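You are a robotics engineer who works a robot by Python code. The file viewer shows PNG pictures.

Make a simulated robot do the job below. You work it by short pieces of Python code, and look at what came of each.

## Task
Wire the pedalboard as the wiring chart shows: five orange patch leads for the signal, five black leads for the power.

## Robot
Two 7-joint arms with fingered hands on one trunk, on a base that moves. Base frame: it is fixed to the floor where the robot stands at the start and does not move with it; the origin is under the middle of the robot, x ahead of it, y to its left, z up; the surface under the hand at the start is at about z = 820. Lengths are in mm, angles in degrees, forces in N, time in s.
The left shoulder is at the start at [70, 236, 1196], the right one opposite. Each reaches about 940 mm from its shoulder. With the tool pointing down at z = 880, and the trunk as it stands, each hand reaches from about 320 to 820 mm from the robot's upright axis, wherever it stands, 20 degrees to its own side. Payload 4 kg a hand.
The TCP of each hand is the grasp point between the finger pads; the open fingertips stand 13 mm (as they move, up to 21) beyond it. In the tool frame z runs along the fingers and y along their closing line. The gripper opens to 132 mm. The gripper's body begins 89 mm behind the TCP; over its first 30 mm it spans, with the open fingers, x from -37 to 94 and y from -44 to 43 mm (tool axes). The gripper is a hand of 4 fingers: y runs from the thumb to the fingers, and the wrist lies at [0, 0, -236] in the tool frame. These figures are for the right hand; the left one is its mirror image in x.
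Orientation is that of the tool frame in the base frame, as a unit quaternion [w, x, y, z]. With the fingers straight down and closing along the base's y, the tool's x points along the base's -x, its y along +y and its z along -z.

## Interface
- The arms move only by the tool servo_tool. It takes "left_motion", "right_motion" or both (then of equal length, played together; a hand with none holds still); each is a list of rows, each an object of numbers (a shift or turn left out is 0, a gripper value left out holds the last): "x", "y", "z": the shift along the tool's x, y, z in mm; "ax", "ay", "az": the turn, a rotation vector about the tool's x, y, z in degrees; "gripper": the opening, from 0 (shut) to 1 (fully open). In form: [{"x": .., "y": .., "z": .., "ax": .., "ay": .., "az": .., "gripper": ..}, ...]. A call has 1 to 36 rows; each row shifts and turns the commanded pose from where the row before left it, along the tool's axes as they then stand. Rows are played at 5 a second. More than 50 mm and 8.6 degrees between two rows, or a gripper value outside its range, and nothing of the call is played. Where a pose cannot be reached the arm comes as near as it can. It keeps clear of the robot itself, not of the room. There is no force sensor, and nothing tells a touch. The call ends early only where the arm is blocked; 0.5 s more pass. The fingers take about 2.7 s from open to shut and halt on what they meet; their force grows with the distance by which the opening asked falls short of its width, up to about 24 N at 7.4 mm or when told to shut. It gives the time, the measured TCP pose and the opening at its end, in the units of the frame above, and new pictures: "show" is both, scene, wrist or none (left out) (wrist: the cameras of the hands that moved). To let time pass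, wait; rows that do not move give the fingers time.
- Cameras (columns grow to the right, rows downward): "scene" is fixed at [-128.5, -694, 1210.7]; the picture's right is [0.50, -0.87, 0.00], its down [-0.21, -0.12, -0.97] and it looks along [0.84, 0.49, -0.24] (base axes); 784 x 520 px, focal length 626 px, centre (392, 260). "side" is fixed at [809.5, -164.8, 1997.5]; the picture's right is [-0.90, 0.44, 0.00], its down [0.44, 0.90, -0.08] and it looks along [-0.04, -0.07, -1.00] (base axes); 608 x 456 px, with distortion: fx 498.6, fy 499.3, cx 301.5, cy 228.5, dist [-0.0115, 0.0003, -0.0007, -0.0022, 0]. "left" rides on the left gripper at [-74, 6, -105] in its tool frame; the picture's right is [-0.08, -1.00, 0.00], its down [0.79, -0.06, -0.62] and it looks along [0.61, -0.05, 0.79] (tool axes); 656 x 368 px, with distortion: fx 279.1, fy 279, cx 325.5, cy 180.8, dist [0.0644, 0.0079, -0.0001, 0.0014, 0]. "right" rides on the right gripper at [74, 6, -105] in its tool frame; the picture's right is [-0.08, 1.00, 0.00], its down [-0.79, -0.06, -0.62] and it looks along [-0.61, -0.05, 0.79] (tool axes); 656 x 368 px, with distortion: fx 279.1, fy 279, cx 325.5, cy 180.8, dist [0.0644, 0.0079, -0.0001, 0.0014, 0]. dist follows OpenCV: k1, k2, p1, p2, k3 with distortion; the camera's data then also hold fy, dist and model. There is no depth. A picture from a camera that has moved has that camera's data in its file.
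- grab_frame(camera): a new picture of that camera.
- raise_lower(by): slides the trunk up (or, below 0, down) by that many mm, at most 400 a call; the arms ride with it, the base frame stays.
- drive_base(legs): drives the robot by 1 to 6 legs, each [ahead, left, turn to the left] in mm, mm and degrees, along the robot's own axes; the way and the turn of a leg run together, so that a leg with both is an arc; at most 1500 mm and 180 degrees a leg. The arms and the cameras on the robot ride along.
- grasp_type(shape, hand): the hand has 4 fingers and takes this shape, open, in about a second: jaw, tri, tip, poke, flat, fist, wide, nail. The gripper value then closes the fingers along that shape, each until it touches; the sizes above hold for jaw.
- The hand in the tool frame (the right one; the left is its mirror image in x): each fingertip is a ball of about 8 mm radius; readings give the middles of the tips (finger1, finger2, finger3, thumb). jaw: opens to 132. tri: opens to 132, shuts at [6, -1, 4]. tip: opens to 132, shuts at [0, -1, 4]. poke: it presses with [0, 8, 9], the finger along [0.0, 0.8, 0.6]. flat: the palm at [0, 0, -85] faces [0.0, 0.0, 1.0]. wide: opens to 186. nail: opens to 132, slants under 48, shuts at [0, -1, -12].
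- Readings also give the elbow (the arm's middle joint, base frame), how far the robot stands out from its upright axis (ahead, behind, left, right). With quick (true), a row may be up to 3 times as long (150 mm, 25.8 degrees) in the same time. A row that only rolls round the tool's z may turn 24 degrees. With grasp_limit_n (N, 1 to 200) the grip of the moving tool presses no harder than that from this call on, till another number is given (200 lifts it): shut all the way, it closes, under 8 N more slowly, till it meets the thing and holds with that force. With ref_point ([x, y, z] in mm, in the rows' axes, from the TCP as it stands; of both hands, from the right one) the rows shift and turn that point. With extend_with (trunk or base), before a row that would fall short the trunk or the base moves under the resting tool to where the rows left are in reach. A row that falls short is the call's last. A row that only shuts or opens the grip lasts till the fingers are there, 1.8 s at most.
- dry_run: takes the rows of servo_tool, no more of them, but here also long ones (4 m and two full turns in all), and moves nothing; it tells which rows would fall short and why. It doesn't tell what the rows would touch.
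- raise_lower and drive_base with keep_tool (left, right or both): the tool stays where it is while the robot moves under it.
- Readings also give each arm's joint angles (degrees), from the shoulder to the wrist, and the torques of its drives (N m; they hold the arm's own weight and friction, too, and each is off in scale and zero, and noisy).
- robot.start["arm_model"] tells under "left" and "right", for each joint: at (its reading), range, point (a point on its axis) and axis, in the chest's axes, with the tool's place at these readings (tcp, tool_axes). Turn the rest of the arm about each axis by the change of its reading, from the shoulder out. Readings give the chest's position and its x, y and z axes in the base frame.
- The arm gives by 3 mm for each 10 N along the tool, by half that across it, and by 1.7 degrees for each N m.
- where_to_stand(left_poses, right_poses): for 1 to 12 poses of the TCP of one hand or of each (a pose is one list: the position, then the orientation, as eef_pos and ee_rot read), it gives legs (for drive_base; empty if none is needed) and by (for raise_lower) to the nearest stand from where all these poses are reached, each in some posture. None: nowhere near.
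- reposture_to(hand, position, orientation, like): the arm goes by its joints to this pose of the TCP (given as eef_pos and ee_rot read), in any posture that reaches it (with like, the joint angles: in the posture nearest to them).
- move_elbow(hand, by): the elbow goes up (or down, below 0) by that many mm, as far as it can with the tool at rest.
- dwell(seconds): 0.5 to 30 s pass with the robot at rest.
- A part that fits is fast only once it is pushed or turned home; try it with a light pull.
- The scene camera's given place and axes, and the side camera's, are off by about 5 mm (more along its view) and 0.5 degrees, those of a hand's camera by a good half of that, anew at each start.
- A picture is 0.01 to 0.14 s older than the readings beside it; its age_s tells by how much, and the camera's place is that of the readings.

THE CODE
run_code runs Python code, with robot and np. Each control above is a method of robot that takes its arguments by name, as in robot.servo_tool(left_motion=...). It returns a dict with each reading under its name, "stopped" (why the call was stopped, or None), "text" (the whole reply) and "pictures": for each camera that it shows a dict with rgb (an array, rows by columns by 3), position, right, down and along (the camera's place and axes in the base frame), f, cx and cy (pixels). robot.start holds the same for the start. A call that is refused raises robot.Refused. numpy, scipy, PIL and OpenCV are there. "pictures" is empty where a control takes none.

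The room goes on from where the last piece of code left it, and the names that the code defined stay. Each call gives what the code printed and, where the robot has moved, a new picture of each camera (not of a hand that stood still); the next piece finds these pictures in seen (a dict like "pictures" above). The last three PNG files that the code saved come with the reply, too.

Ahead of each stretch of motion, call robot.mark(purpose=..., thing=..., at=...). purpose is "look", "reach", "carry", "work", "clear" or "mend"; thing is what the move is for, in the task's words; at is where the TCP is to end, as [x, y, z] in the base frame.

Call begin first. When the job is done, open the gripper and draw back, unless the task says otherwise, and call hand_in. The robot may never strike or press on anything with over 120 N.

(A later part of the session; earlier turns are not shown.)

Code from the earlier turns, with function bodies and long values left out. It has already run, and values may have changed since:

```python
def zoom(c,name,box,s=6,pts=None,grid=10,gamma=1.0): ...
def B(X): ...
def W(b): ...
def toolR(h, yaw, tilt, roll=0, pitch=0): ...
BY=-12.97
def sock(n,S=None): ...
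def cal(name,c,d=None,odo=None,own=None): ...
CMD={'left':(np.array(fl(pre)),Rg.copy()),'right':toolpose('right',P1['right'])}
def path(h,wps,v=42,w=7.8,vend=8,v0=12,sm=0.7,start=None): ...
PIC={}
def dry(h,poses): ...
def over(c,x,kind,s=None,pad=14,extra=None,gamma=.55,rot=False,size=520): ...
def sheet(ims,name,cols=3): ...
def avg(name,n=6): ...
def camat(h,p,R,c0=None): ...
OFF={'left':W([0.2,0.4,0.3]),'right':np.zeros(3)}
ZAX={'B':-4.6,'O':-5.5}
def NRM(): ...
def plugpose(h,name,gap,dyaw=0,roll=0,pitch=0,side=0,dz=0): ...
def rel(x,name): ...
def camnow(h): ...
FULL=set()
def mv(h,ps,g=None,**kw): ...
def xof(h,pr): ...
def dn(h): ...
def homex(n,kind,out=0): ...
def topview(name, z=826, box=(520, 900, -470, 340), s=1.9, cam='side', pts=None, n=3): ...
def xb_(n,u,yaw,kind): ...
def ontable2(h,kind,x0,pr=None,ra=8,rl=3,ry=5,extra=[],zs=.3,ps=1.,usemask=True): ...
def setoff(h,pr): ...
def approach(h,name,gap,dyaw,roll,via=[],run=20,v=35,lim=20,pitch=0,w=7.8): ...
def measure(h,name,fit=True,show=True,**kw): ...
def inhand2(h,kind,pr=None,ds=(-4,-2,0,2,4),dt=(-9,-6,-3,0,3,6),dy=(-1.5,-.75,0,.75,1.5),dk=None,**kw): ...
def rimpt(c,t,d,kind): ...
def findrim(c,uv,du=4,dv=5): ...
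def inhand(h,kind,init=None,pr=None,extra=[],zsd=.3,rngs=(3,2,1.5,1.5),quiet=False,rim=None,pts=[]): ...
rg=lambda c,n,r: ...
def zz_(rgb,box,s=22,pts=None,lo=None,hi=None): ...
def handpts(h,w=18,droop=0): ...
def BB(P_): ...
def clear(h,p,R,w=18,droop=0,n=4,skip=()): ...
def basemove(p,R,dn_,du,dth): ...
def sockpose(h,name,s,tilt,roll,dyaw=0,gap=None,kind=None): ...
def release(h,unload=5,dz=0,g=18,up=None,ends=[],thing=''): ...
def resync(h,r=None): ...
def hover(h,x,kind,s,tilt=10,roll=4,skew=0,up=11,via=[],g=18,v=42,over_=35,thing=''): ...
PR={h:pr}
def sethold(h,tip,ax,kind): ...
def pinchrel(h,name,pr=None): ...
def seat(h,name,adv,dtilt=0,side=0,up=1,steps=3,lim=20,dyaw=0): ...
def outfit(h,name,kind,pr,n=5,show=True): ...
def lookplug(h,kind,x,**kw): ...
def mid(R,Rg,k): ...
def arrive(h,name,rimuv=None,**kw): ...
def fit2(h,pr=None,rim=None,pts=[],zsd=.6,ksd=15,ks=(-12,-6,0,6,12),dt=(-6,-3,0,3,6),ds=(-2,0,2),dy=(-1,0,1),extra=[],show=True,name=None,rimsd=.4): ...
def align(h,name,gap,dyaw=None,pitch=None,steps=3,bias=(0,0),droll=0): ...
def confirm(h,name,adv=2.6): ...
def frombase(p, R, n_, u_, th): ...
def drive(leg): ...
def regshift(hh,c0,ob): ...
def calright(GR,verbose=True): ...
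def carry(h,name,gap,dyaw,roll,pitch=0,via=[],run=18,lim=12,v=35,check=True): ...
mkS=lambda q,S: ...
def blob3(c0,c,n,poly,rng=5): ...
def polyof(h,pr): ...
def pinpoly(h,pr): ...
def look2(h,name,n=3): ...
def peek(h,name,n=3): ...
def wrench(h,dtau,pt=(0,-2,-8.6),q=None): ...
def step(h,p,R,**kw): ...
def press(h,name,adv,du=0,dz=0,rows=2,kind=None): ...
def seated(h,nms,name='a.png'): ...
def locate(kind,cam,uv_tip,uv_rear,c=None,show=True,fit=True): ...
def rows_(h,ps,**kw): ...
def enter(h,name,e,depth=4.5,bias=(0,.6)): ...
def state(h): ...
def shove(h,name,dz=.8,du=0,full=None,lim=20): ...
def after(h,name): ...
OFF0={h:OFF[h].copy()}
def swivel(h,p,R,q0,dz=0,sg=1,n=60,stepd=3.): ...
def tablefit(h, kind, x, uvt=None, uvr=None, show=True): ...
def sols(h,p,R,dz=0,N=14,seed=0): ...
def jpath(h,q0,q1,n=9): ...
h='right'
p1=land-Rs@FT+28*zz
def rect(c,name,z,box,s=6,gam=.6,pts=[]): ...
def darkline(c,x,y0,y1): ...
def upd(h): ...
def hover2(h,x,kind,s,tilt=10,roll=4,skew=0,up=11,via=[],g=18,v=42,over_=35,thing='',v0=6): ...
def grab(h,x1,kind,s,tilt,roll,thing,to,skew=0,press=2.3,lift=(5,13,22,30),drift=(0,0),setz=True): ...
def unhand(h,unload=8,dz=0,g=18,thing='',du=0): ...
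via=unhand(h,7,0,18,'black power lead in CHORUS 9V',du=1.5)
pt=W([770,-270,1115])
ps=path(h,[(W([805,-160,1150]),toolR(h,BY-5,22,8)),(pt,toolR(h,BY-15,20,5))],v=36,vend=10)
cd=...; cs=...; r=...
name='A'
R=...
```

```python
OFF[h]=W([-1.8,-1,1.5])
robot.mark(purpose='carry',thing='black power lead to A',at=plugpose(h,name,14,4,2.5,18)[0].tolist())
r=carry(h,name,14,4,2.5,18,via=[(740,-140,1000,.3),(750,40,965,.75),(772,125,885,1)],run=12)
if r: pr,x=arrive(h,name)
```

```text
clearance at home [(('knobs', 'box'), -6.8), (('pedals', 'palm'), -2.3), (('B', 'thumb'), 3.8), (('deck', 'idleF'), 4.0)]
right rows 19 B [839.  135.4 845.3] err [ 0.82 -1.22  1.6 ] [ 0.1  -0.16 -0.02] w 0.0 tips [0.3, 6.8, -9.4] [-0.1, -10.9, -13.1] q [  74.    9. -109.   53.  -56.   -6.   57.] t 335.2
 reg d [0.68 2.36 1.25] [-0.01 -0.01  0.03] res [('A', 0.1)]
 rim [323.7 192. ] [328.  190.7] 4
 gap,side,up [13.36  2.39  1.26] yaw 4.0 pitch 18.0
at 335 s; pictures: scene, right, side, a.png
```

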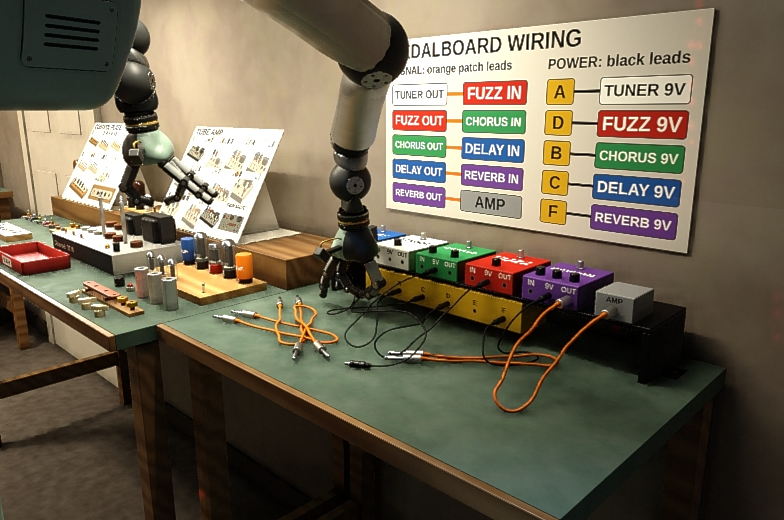

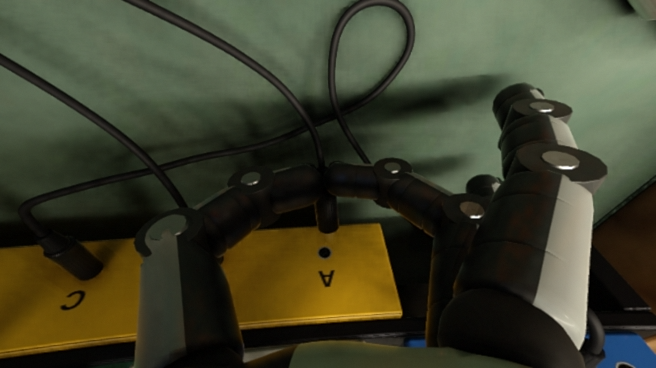

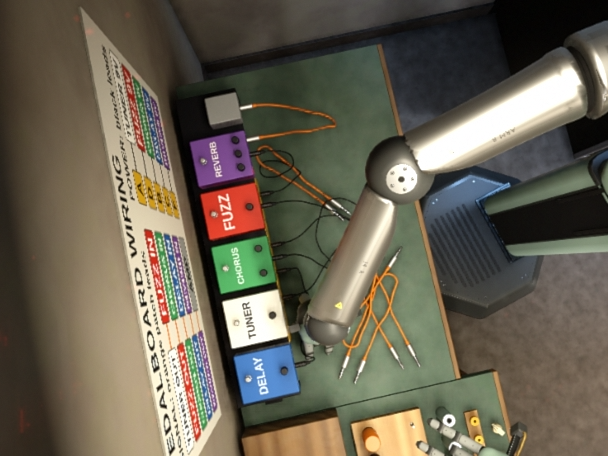

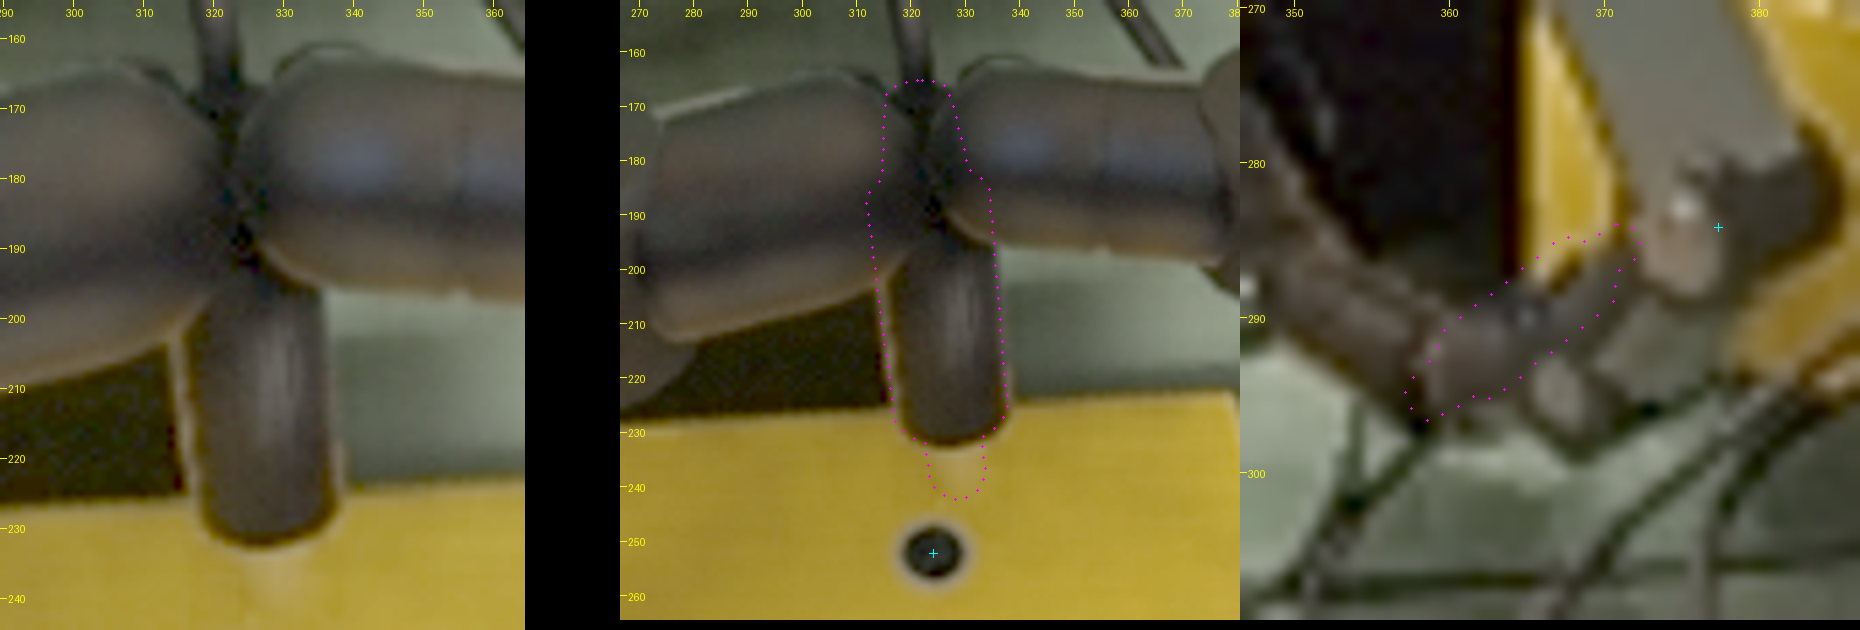

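```python
c=camat(h,*PR[h]);ray=sock('A')-c['position'];ray/=np.linalg.norm(ray);print(B(ray))
ims=[]
for k in(-2.5,0,2.5):
    c=camat(h,PR[h][0]+k*ray,PR[h][1]);ims.append(over(c,homex('C','B'),'Bb',size=560,pad=8,gamma=.5))
sheet(ims,'a.png')
```

```text
[ 0.86700685  0.01556577 -0.49805304]
at 335 s; pictures: a.png
```

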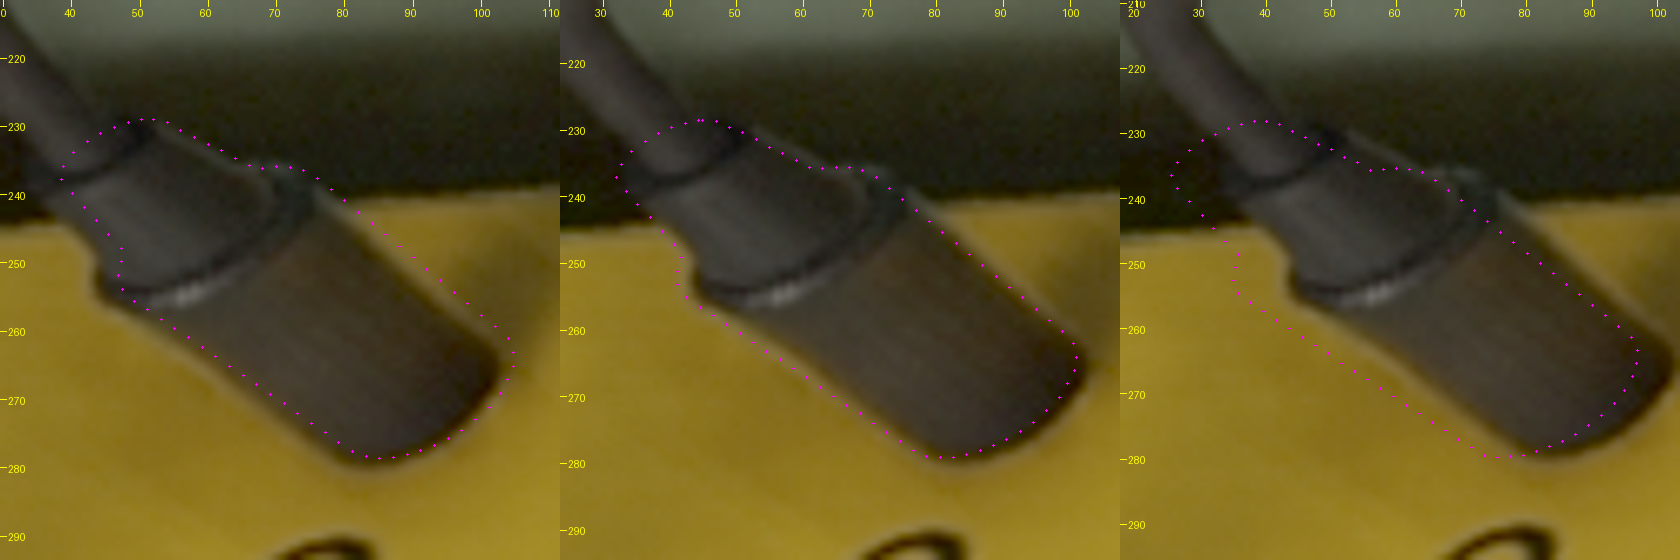

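```python
PR[h]=(PR[h][0]-.6*ray,PR[h][1]);setoff(h,PR[h]);ZAX['B']=-6.8
sethold(h,[-39.3,-2.1,-13.7],[-2.7,-6.7],'B');x=xof(h,PR[h]);print(rel(x,name),x[4])
ps,cl=align(h,name,3.5,4,18,4)
print(clear(h,ps[-1][0]+OFF[h]+6*NRM(),ps[-1][1],0,2))
robot.mark(purpose='carry',thing='black power lead to A',at=ps[-1][0].tolist())
r=mv(h,ps);pr,x,e=peek(h,name)
over(camat(h,*pr),homex('C','B'),'Bb',size=560,pad=8,gamma=.5).save('b.png')
```

```text
[12.78936805  2.55729206  1.53651067] 18.05224968290158
 clearance at home [(('knobs', 'box'), -5.7), (('pedals', 'palm'), -1.2), (('B', 'thumb'), 4.2), (('deck', 'idleF'), 4.4)]
[(('knobs', 'box'), 0.8), (('pedals', 'box'), 4.7), (('B', 'thumb'), 4.9), (('pedals', 'palm'), 5.3)]
right rows 4 B [846.3 132.4 842.6] err [-1.17 -1.63  0.41] [ 0.08 -0.02  0.13] w 0.0 tips [0.3, 6.8, -9.4] [-0.1, -10.9, -13.1] q [  73.    8. -109.   50.  -56.   -4.   56.] t 336.2
 no sockets seen
 target (array([0.5, 2. ]), 0.10667535781615496, 36, 0.99)
 reg d [-0.51 -0.16 -0.87] [ 0.    0.01 -0.  ] res [('A', 0.0), ('A', 0.0), ('A', 0.0)]
 gap,side,up [ 4.   -0.19 -0.88] yaw 4.0 pitch 18.0 pinch [ 41.9  -2.8 -13.2] [34.19, -1.03, 5.13, -0.36, 0.27, -0.02, 0.08]
at 336 s; pictures: scene, right, side, a.png, b.png
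```

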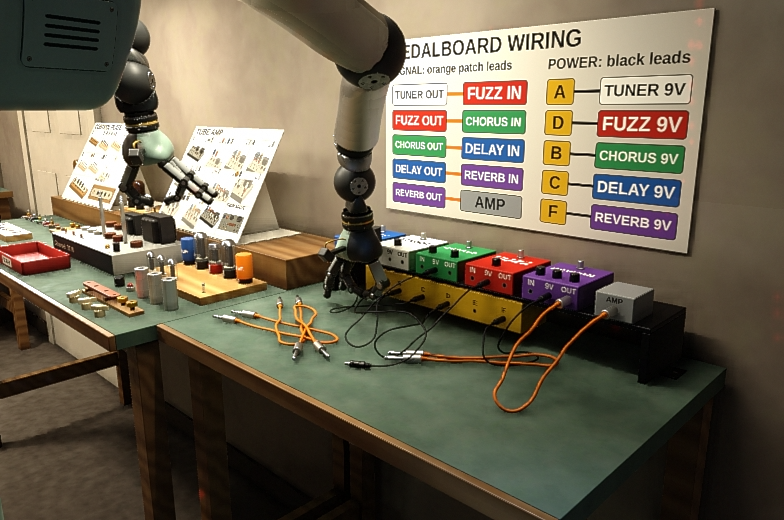

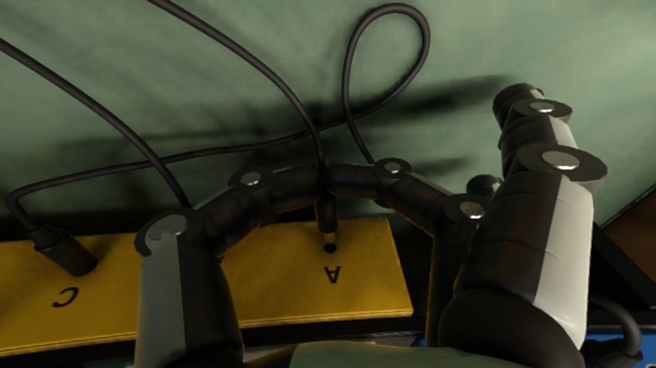

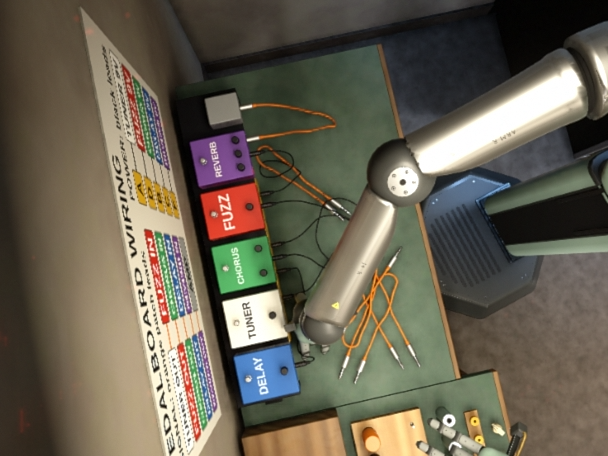

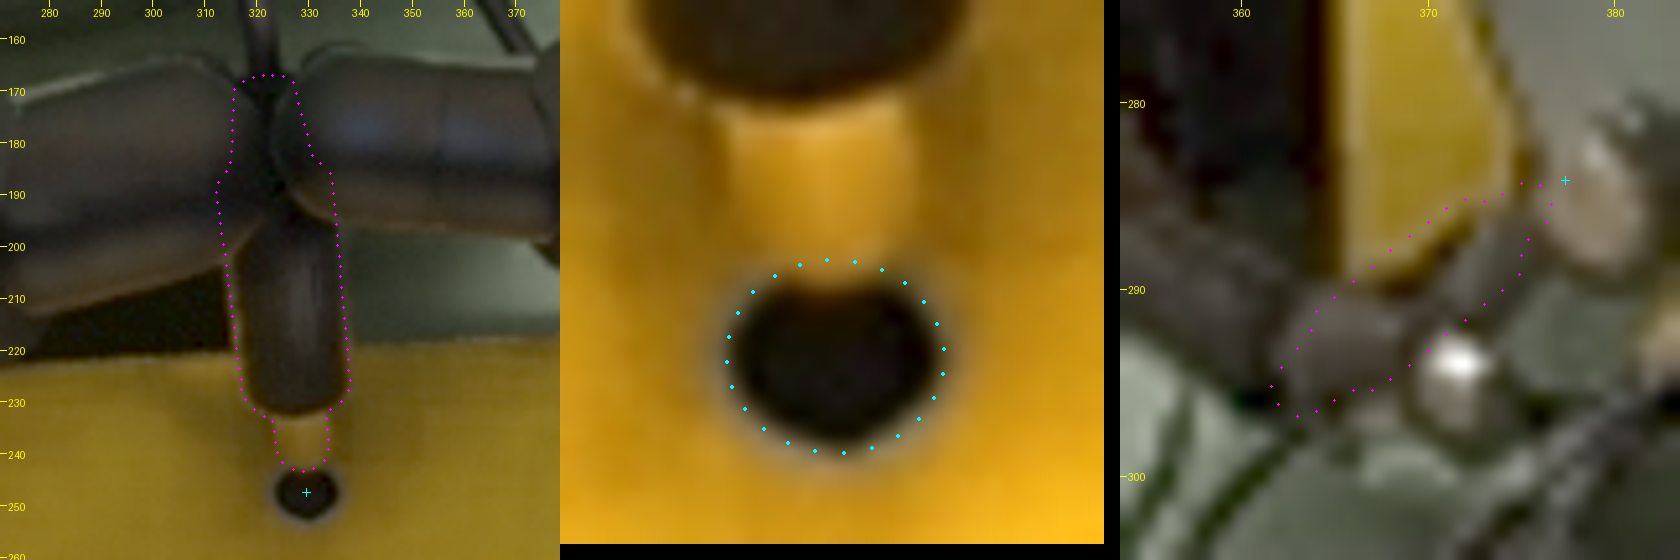

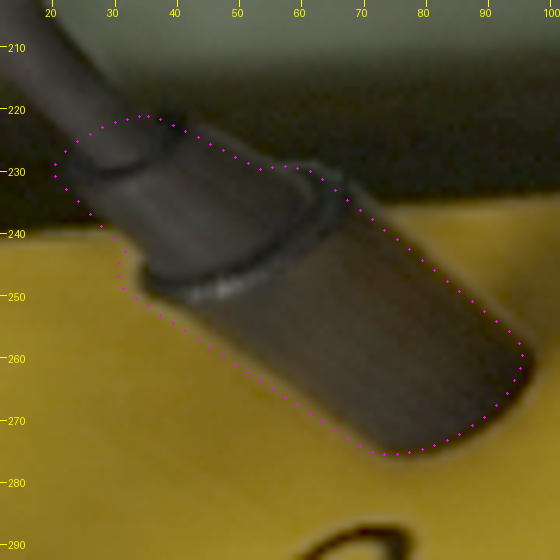

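```python
OFF0[h]=OFF[h].copy();d=enter(h,name,e,depth=3.8,bias=(0,.8))
PIC[h]=avg(h,3);c=camnow(h);zoom(c,None,[290,170,375,270],7,gamma=.5).save('a.png');upd(h);print(pinchrel(h,name))
```

```text
depth 0.8 lag 3.0 lat [ 0.9 -0.3] F [ 6.  -0.1  5.6] 337.3
[ 37.07712526  -1.84787284 -13.50324419]
at 337 s; pictures: scene, right, side, a.png
```

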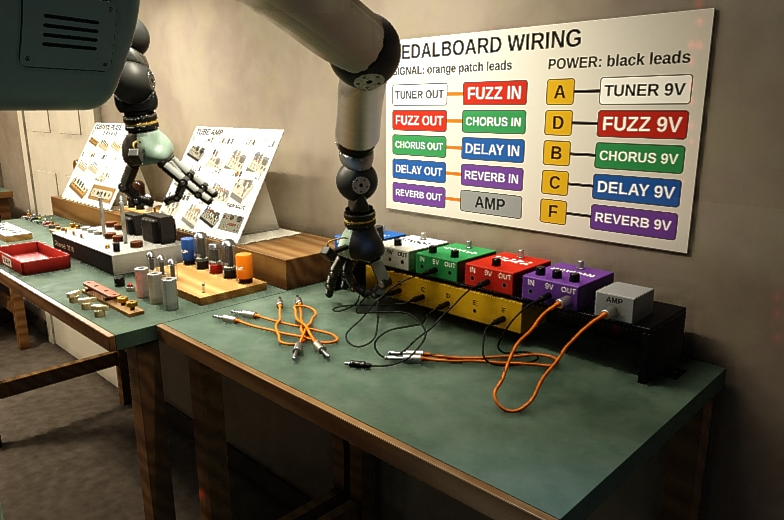

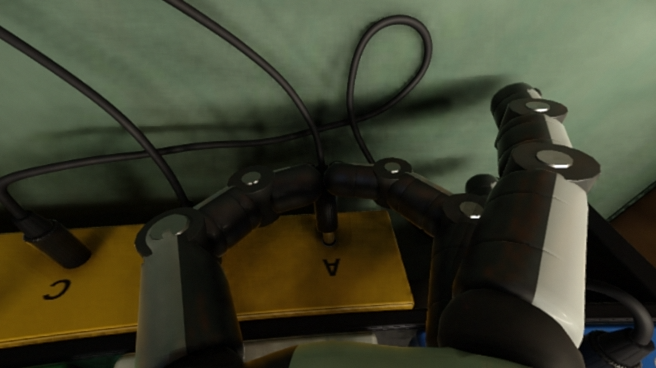

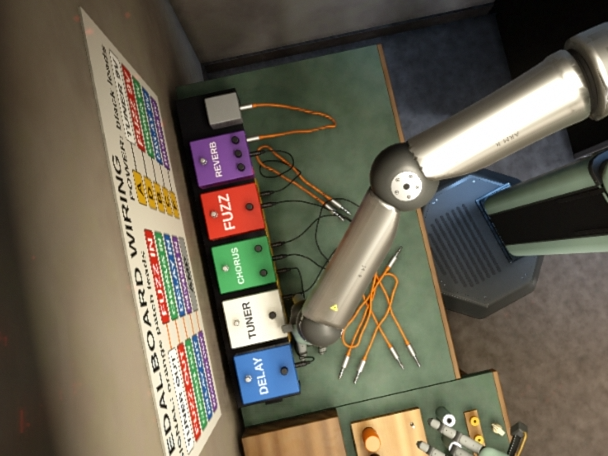

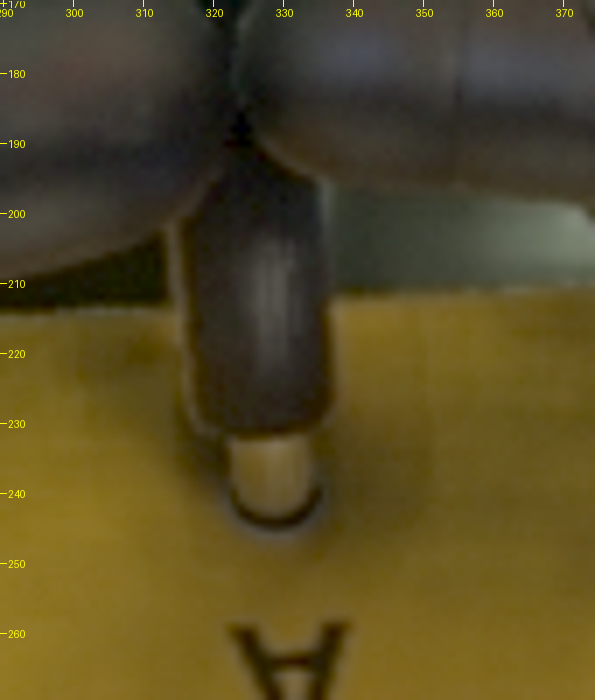

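```python
pr=seat(h,name,2.0,3,side=-.7,up=2.5,steps=5);state(h);upd(h);print(pinchrel(h,name))
PIC[h]=avg(h,3);c=camnow(h);zoom(c,None,[290,160,375,260],7,gamma=.5).save('a.png')
```

```text
right rows 5 B [853.  133.4 857.4] err [-4.59 -1.8  -2.53] [-0.11  0.31 -0.18] w 0.0 tips [0.7, 6.4, -9.5] [0.1, -10.9, -11.1] q [  75.   10. -109.   54.  -56.   -8.   58.] t 338.5
 reg d [ 0.32 -0.84 -2.06] [-0.04  0.02 -0.02] res [('DELAY_IN', 0.0)]
 pinch [ 37.08  -1.85 -13.5 ] -> [34.74 -1.53  0.45] [44.54, 1.9, 7.44, -2.94, 1.56, -1.55, 0.0] [(('DELAY_9V', 'idleF'), 6.7), (('pedals', 'palm'), 9.1)]
  depth 2.5 lag 3.6 lat [ 1.4 12.8] F [ 6.5 -0.6 10.9] 338.5
[35.69188311 -1.3234404  -0.44935481]
at 339 s; pictures: scene, right, side, a.png
```

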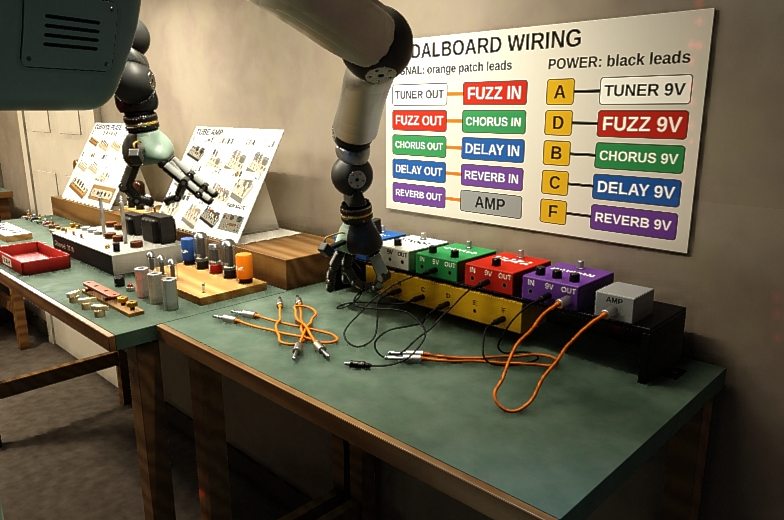

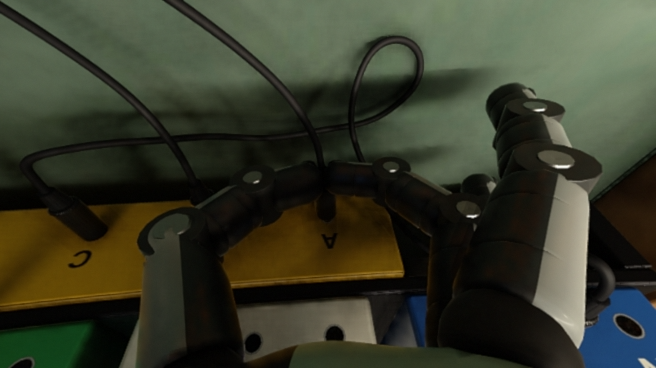

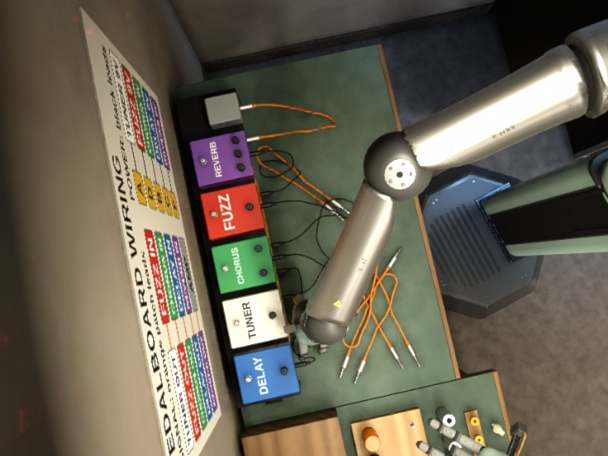

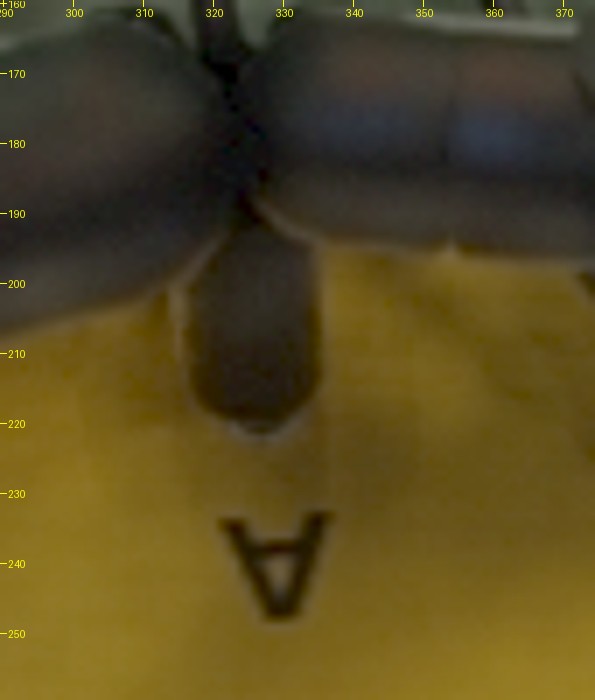

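```python
ok=shove(h,name,dz=.5,du=.5,full=7.5);print(ok)
pr=after(h,name)
```

```text
depth 2.5 lag 3.6 lat [ 1.4 12.8] F [ 6.5 -0.6 10.9] 338.5
  depth 6.3 lag 8.7 lat [ 1.8 14.7] F [12.3  0.2 13.8] 339.3
  depth 6.4 lag 11.1 lat [ 1.9 14.3] F [18.4  0.9 15.3] 339.9
  at the stop
True
 no sockets seen
 pinch [31.8 -0.8  1.1]
at 340 s; pictures: scene, right, side, a.png
```

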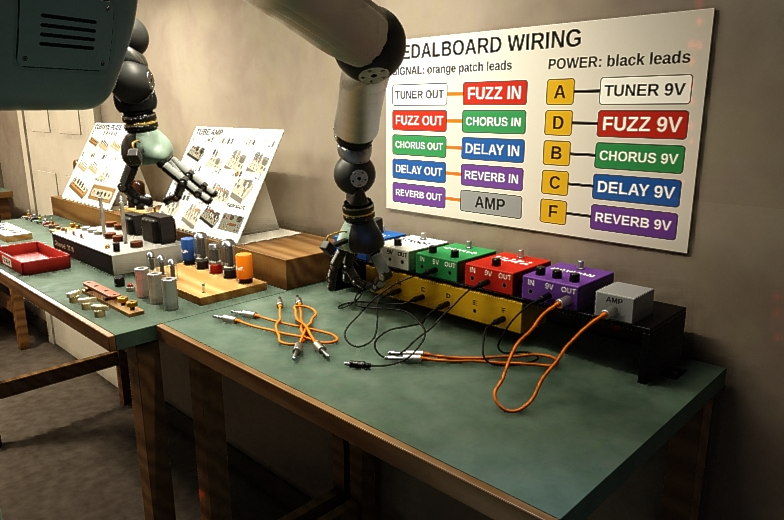

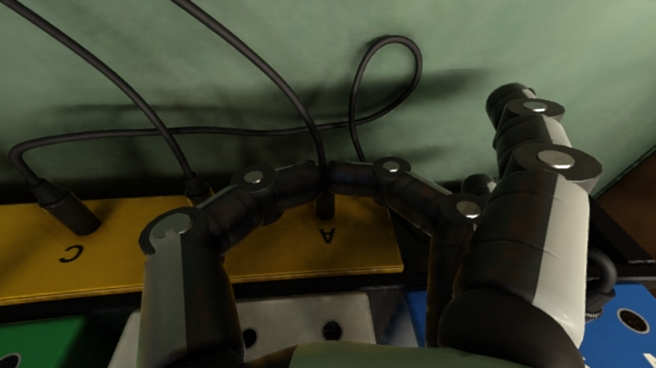

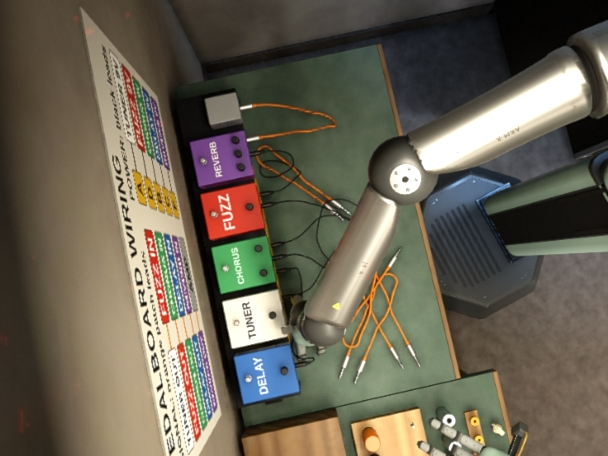

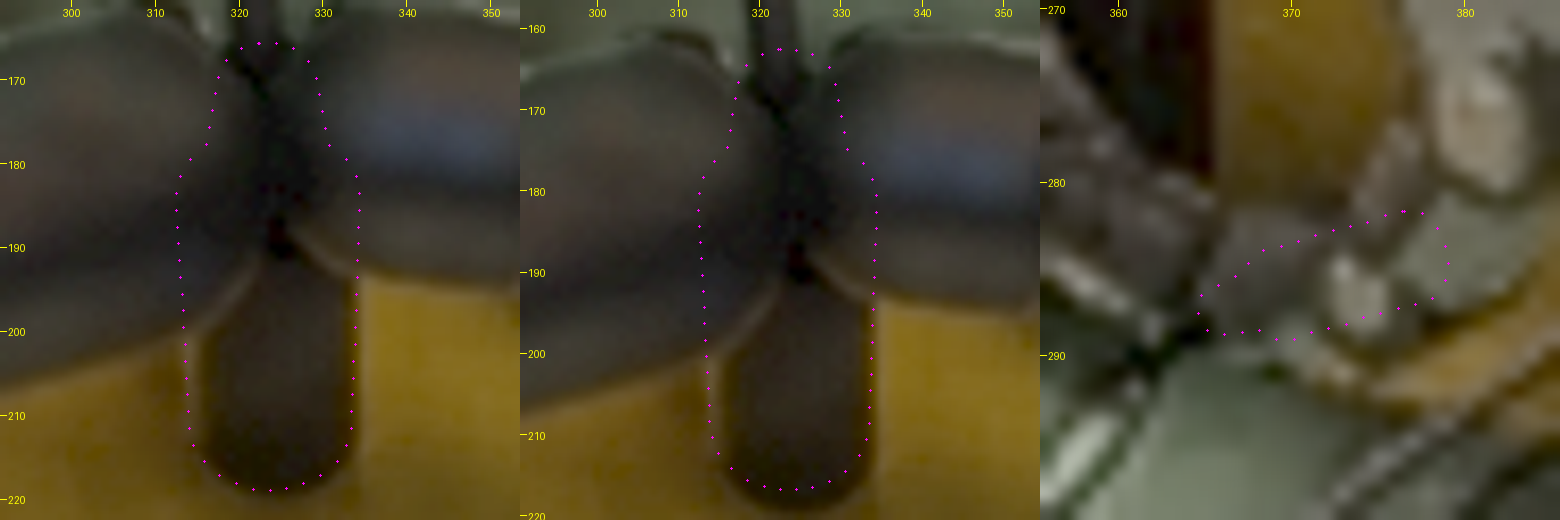

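```python
FULL.add('A');cs=cal('scene',avg('scene',4))
x=locate('B','scene',(344.5,362),(369,367),cs,show=False)
via=unhand(h,10,-2.5,17,'black power lead in A');OFF[h]=W([0,0,1.5])
p1=CMD[h][0];R=CMD[h][1]
via=[(p1+W([-6,0,15]),R),(p1+W([-40,-6,26]),R)]
r=hover2(h,x,'B',35.3,7,4.5,via=via+[(765,105,930,.15),(660,-20,925,.85)],over_=28,thing='black power lead for TUNER 9V')
if r: x1=tablefit(h,'B',x)
cs=cal('scene',avg('scene',4));zoom(cs,None,[325,228,445,305],9,gamma=.7).save('a.png')
```

```text
Traceback (most recent call last):
  File "code218", line 2, in <module>
    x=locate('B','scene',(344.5,362),(369,367),cs,show=False)
  File "code130", line 3, in locate
    c=c or cal(cam,avg(cam,3));a,yw=guess(c,uv_tip,uv_rear,ZP[kind]);x=np.r_[a,yw,0]
                                    ~~~~~^^^^^^^^^^^^^^^^^^^^^^^^^^^
  File "code41", line 4, in guess
    a,b=onz(c,[uvt,uvr],z);d=a-b;return a,np.degrees(np.arctan2(d[1],d[0]))
        ~~~^^^^^^^^^^^^^^^
  File "code2", line 28, in onz
    t,v=ray(c,uv); return t+v*((z-t[2])/v[:,2])[:,None]
        ~~~^^^^^^
TypeError: 'numpy.ndarray' object is not callable
at 340 s; pictures: none, as the robot has not moved
```

```python
import linecache,re
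def restore(fn):
    src=None
    for i in range(1,400):
        L=linecache.getlines('code%d'%i)
        for j,l in enumerate(L):
            if l.startswith('def %s('%fn):
                k=j+1
                while k<len(L) and (L[k].startswith(' ') or not L[k].strip()): k+=1
                src=''.join(L[j:k]);where=i
    print(where,src);exec(src,globals())
restore('ray')
```

```text
2 def ray(c,uv):
    R,t=camRT(c);K,d=camK(c)
    p=cv2.undistortPointsIter(np.array(uv,float).reshape(-1,1,2),K,d,None,None,(3,50,1e-9)).reshape(-1,2)
    v=np.c_[p,np.ones(len(p))]@R
    return t,v/np.linalg.norm(v,axis=1,keepdims=True)
at 340 s; pictures: none, as the robot has not moved
```

```python
FULL.add('A');cs=cal('scene',avg('scene',4))
x=locate('B','scene',(344.5,362),(369,367),cs,show=False)
via=unhand(h,10,-2.5,17,'black power lead in A');OFF[h]=W([0,0,1.5])
p1=CMD[h][0];R=CMD[h][1]
via=[(p1+W([-6,0,15]),R),(p1+W([-40,-6,26]),R)]
r=hover2(h,x,'B',35.3,7,4.5,via=via+[(765,105,930,.15),(660,-20,925,.85)],over_=28,thing='black power lead for TUNER 9V')
if r: x1=tablefit(h,'B',x)
cs=cal('scene',avg('scene',4));zoom(cs,None,[325,228,445,305],9,gamma=.7).save('a.png')
```

```text
[634.6 -42.  826.2] 110.5
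clear [(('table', 'idleR'), 6.8), (('table', 'idleF'), 12.4), (('table', 'palm'), 70.3)]
right rows 19 B [646.  -76.4 827.9] err [ 0.95 -1.63 -0.4 ] [ 0.14  0.03 -0.12] w 17.5 tips [-0.1, 15.7, -11.4] [-0.6, -19.2, -12.9] q [  78.   47. -124.  102.  -47.   -8.  -44.] t 346.0
fit tip [630.7 -41.  826.1] yaw 111.9 pitch -0.3 [] sd [0.2 0.5 0.4 0.4 0.9] [(104, 0.48)]
[630.7 -41.  826.1] 111.9 shift [-3.9  1.  -0.1]
at 346 s; pictures: scene, right, side, b.png, a.png
```

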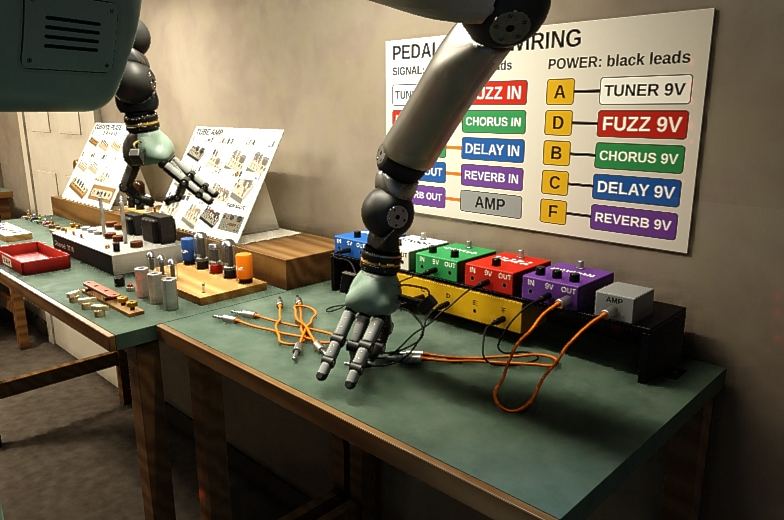

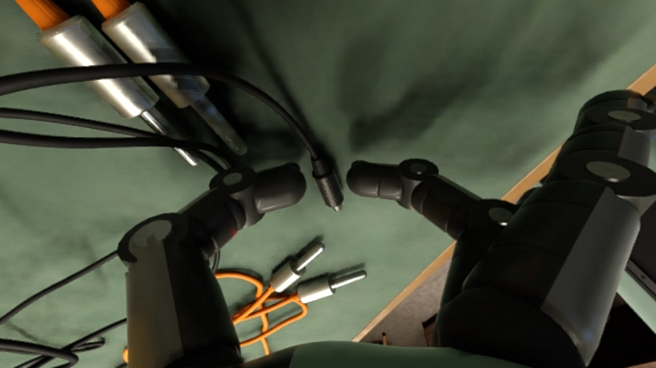

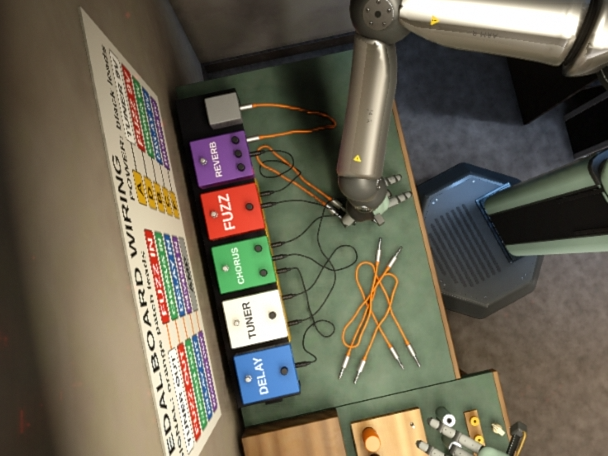

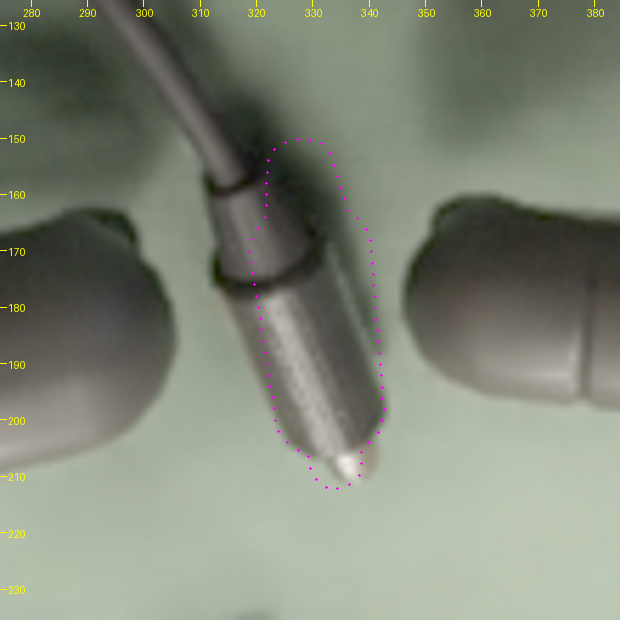

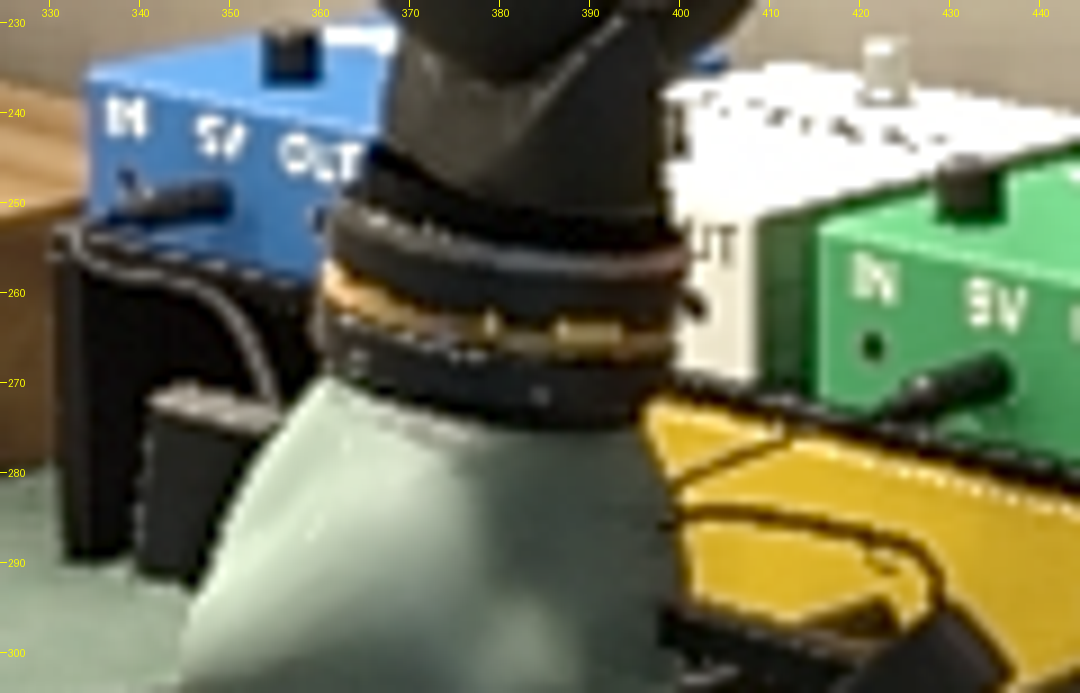

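```python
x1=tablefit(h,'B',x,uvt=(337,208),uvr=(315,157))
```

```text
fit tip [628.8 -42.1 826.4] yaw 123.0 pitch -0.0 [] sd [0.2 0.4 0.4 0.3 0.8] [(100, 0.24)]
[628.8 -42.1 826.4] 123.0 shift [-1.1  1.2 -0. ]
at 346 s; pictures: b.png
```

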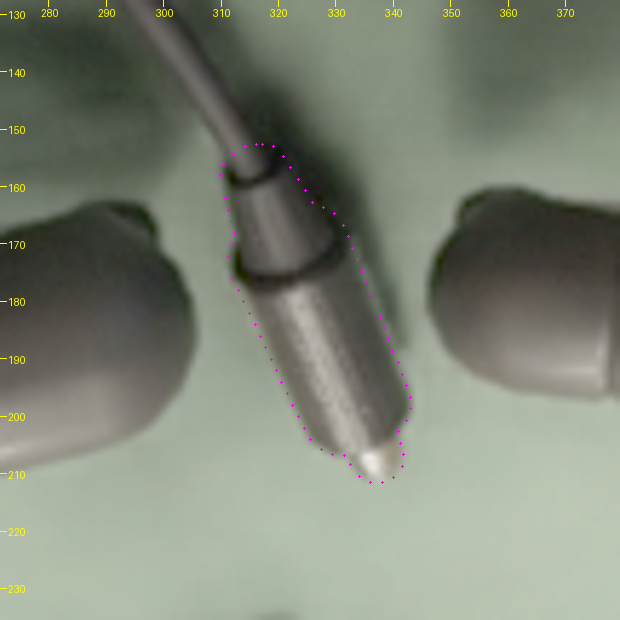

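```python
r=grab(h,x1,'B',35.0,7,4.5,'black power lead for TUNER 9V','black power lead to TUNER 9V',drift=(-.3,0))
```

```text
OFF [ 0.   0.  -0.6]
right rows 7 B [647.9 -72.  819.1] err [ 1.86 -0.38  1.87] [ 0.3  -0.12 -0.09] w 18.3 tips [-0.1, 15.7, -11.4] [0.7, -19.0, -12.9] q [  76.   44. -122.   99.  -49.   -8.  -57.] t 347.7
[20.25, 1.7, 4.28, 1.89, -0.27, 0.27, 0.07]
right rows 1 B [647.9 -71.5 817.4] err [1.94 0.12 0.12] [ 0.23 -0.06 -0.03] w 2.3 tips [0.9, 7.5, -11.3] [0.6, -12.9, -12.6] q [  76.   44. -122.   99.  -49.   -8.  -57.] t 349.2
right rows 4 B [639.  -71.8 846.8] err [ 2.04 -0.21 -0.43] [ 0.21  0.02 -0.16] w 0.5 tips [-0.7, 6.8, -10.0] [0.7, -11.9, -12.1] q [  78.   47. -121.  105.  -52.   -9.  -54.] t 350.3
at 350 s; pictures: scene, right, side, a.png
```

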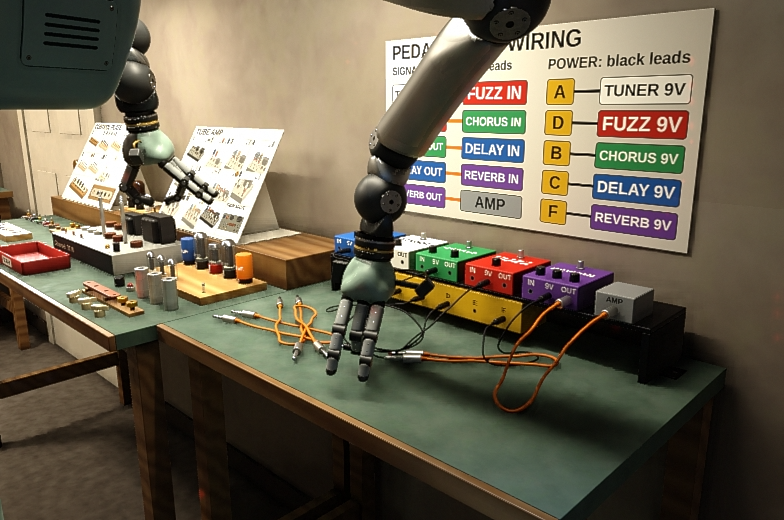

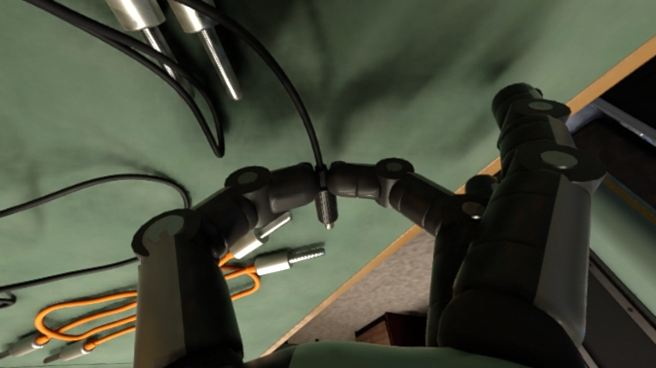

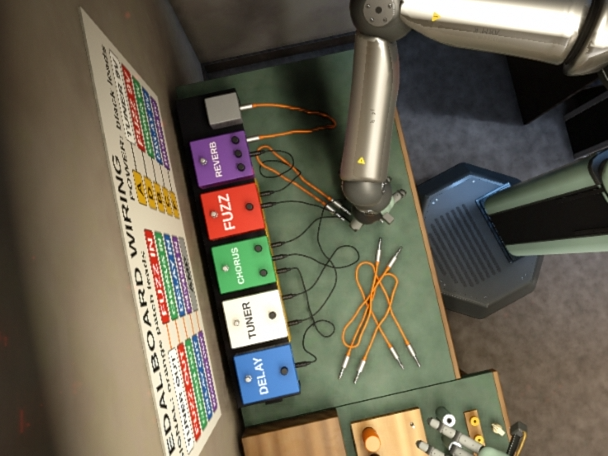

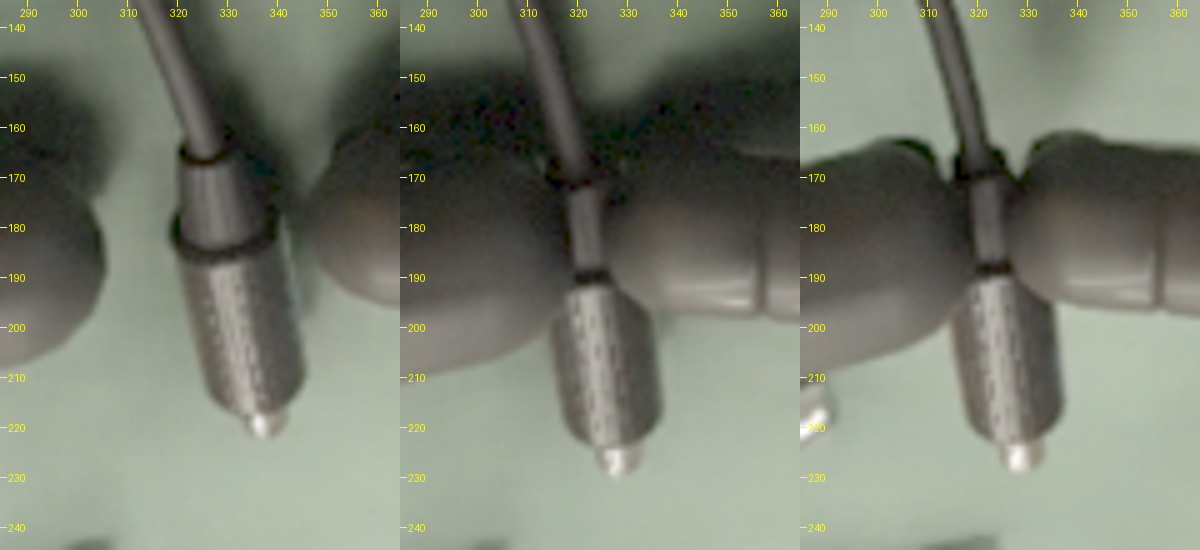

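```python
name='TUNER_9V';sethold(h,[-38.3,-1.8,-5.3],[-2.6,-6.7],'B');OFF[h]=W([-1,.5,2])
robot.mark(purpose='carry',thing='black power lead to TUNER 9V',at=plugpose(h,name,14,4.5,30,1)[0].tolist())
r=carry(h,name,14,4.5,30,1,via=[(625,-45,935,.25),(690,70,975,.75)])
if r: pr,x=arrive(h,name)
```

```text
clearance at home [(('knobs', 'palm'), 9.4), (('knobs', 'idleF'), 12.0), (('pedals', 'idleF'), 12.6), (('pedals', 'thumb'), 14.6)]
right rows 19 B [835.2 102.5 914.7] err [ 0.22 -0.91  0.04] [-0.01  0.06 -0.32] w 0.1 tips [0.0, 5.7, -10.7] [0.1, -11.9, -12.6] q [ 70.  36. -94.  74. -46.   7.  48.] t 354.9
 reg d [-0.45 -0.06  0.12] [ 0.03 -0.   -0.02] res [('TUNER_IN', 0.1), ('TUNER_9V', 0.2), ('TUNER_OUT', 0.1)]
 rim [324.4 190.7] [320 196] 8
 gap,side,up [14.45 -0.09  0.12] yaw 4.5 pitch 1.0
at 355 s; pictures: scene, right, side, a.png
```

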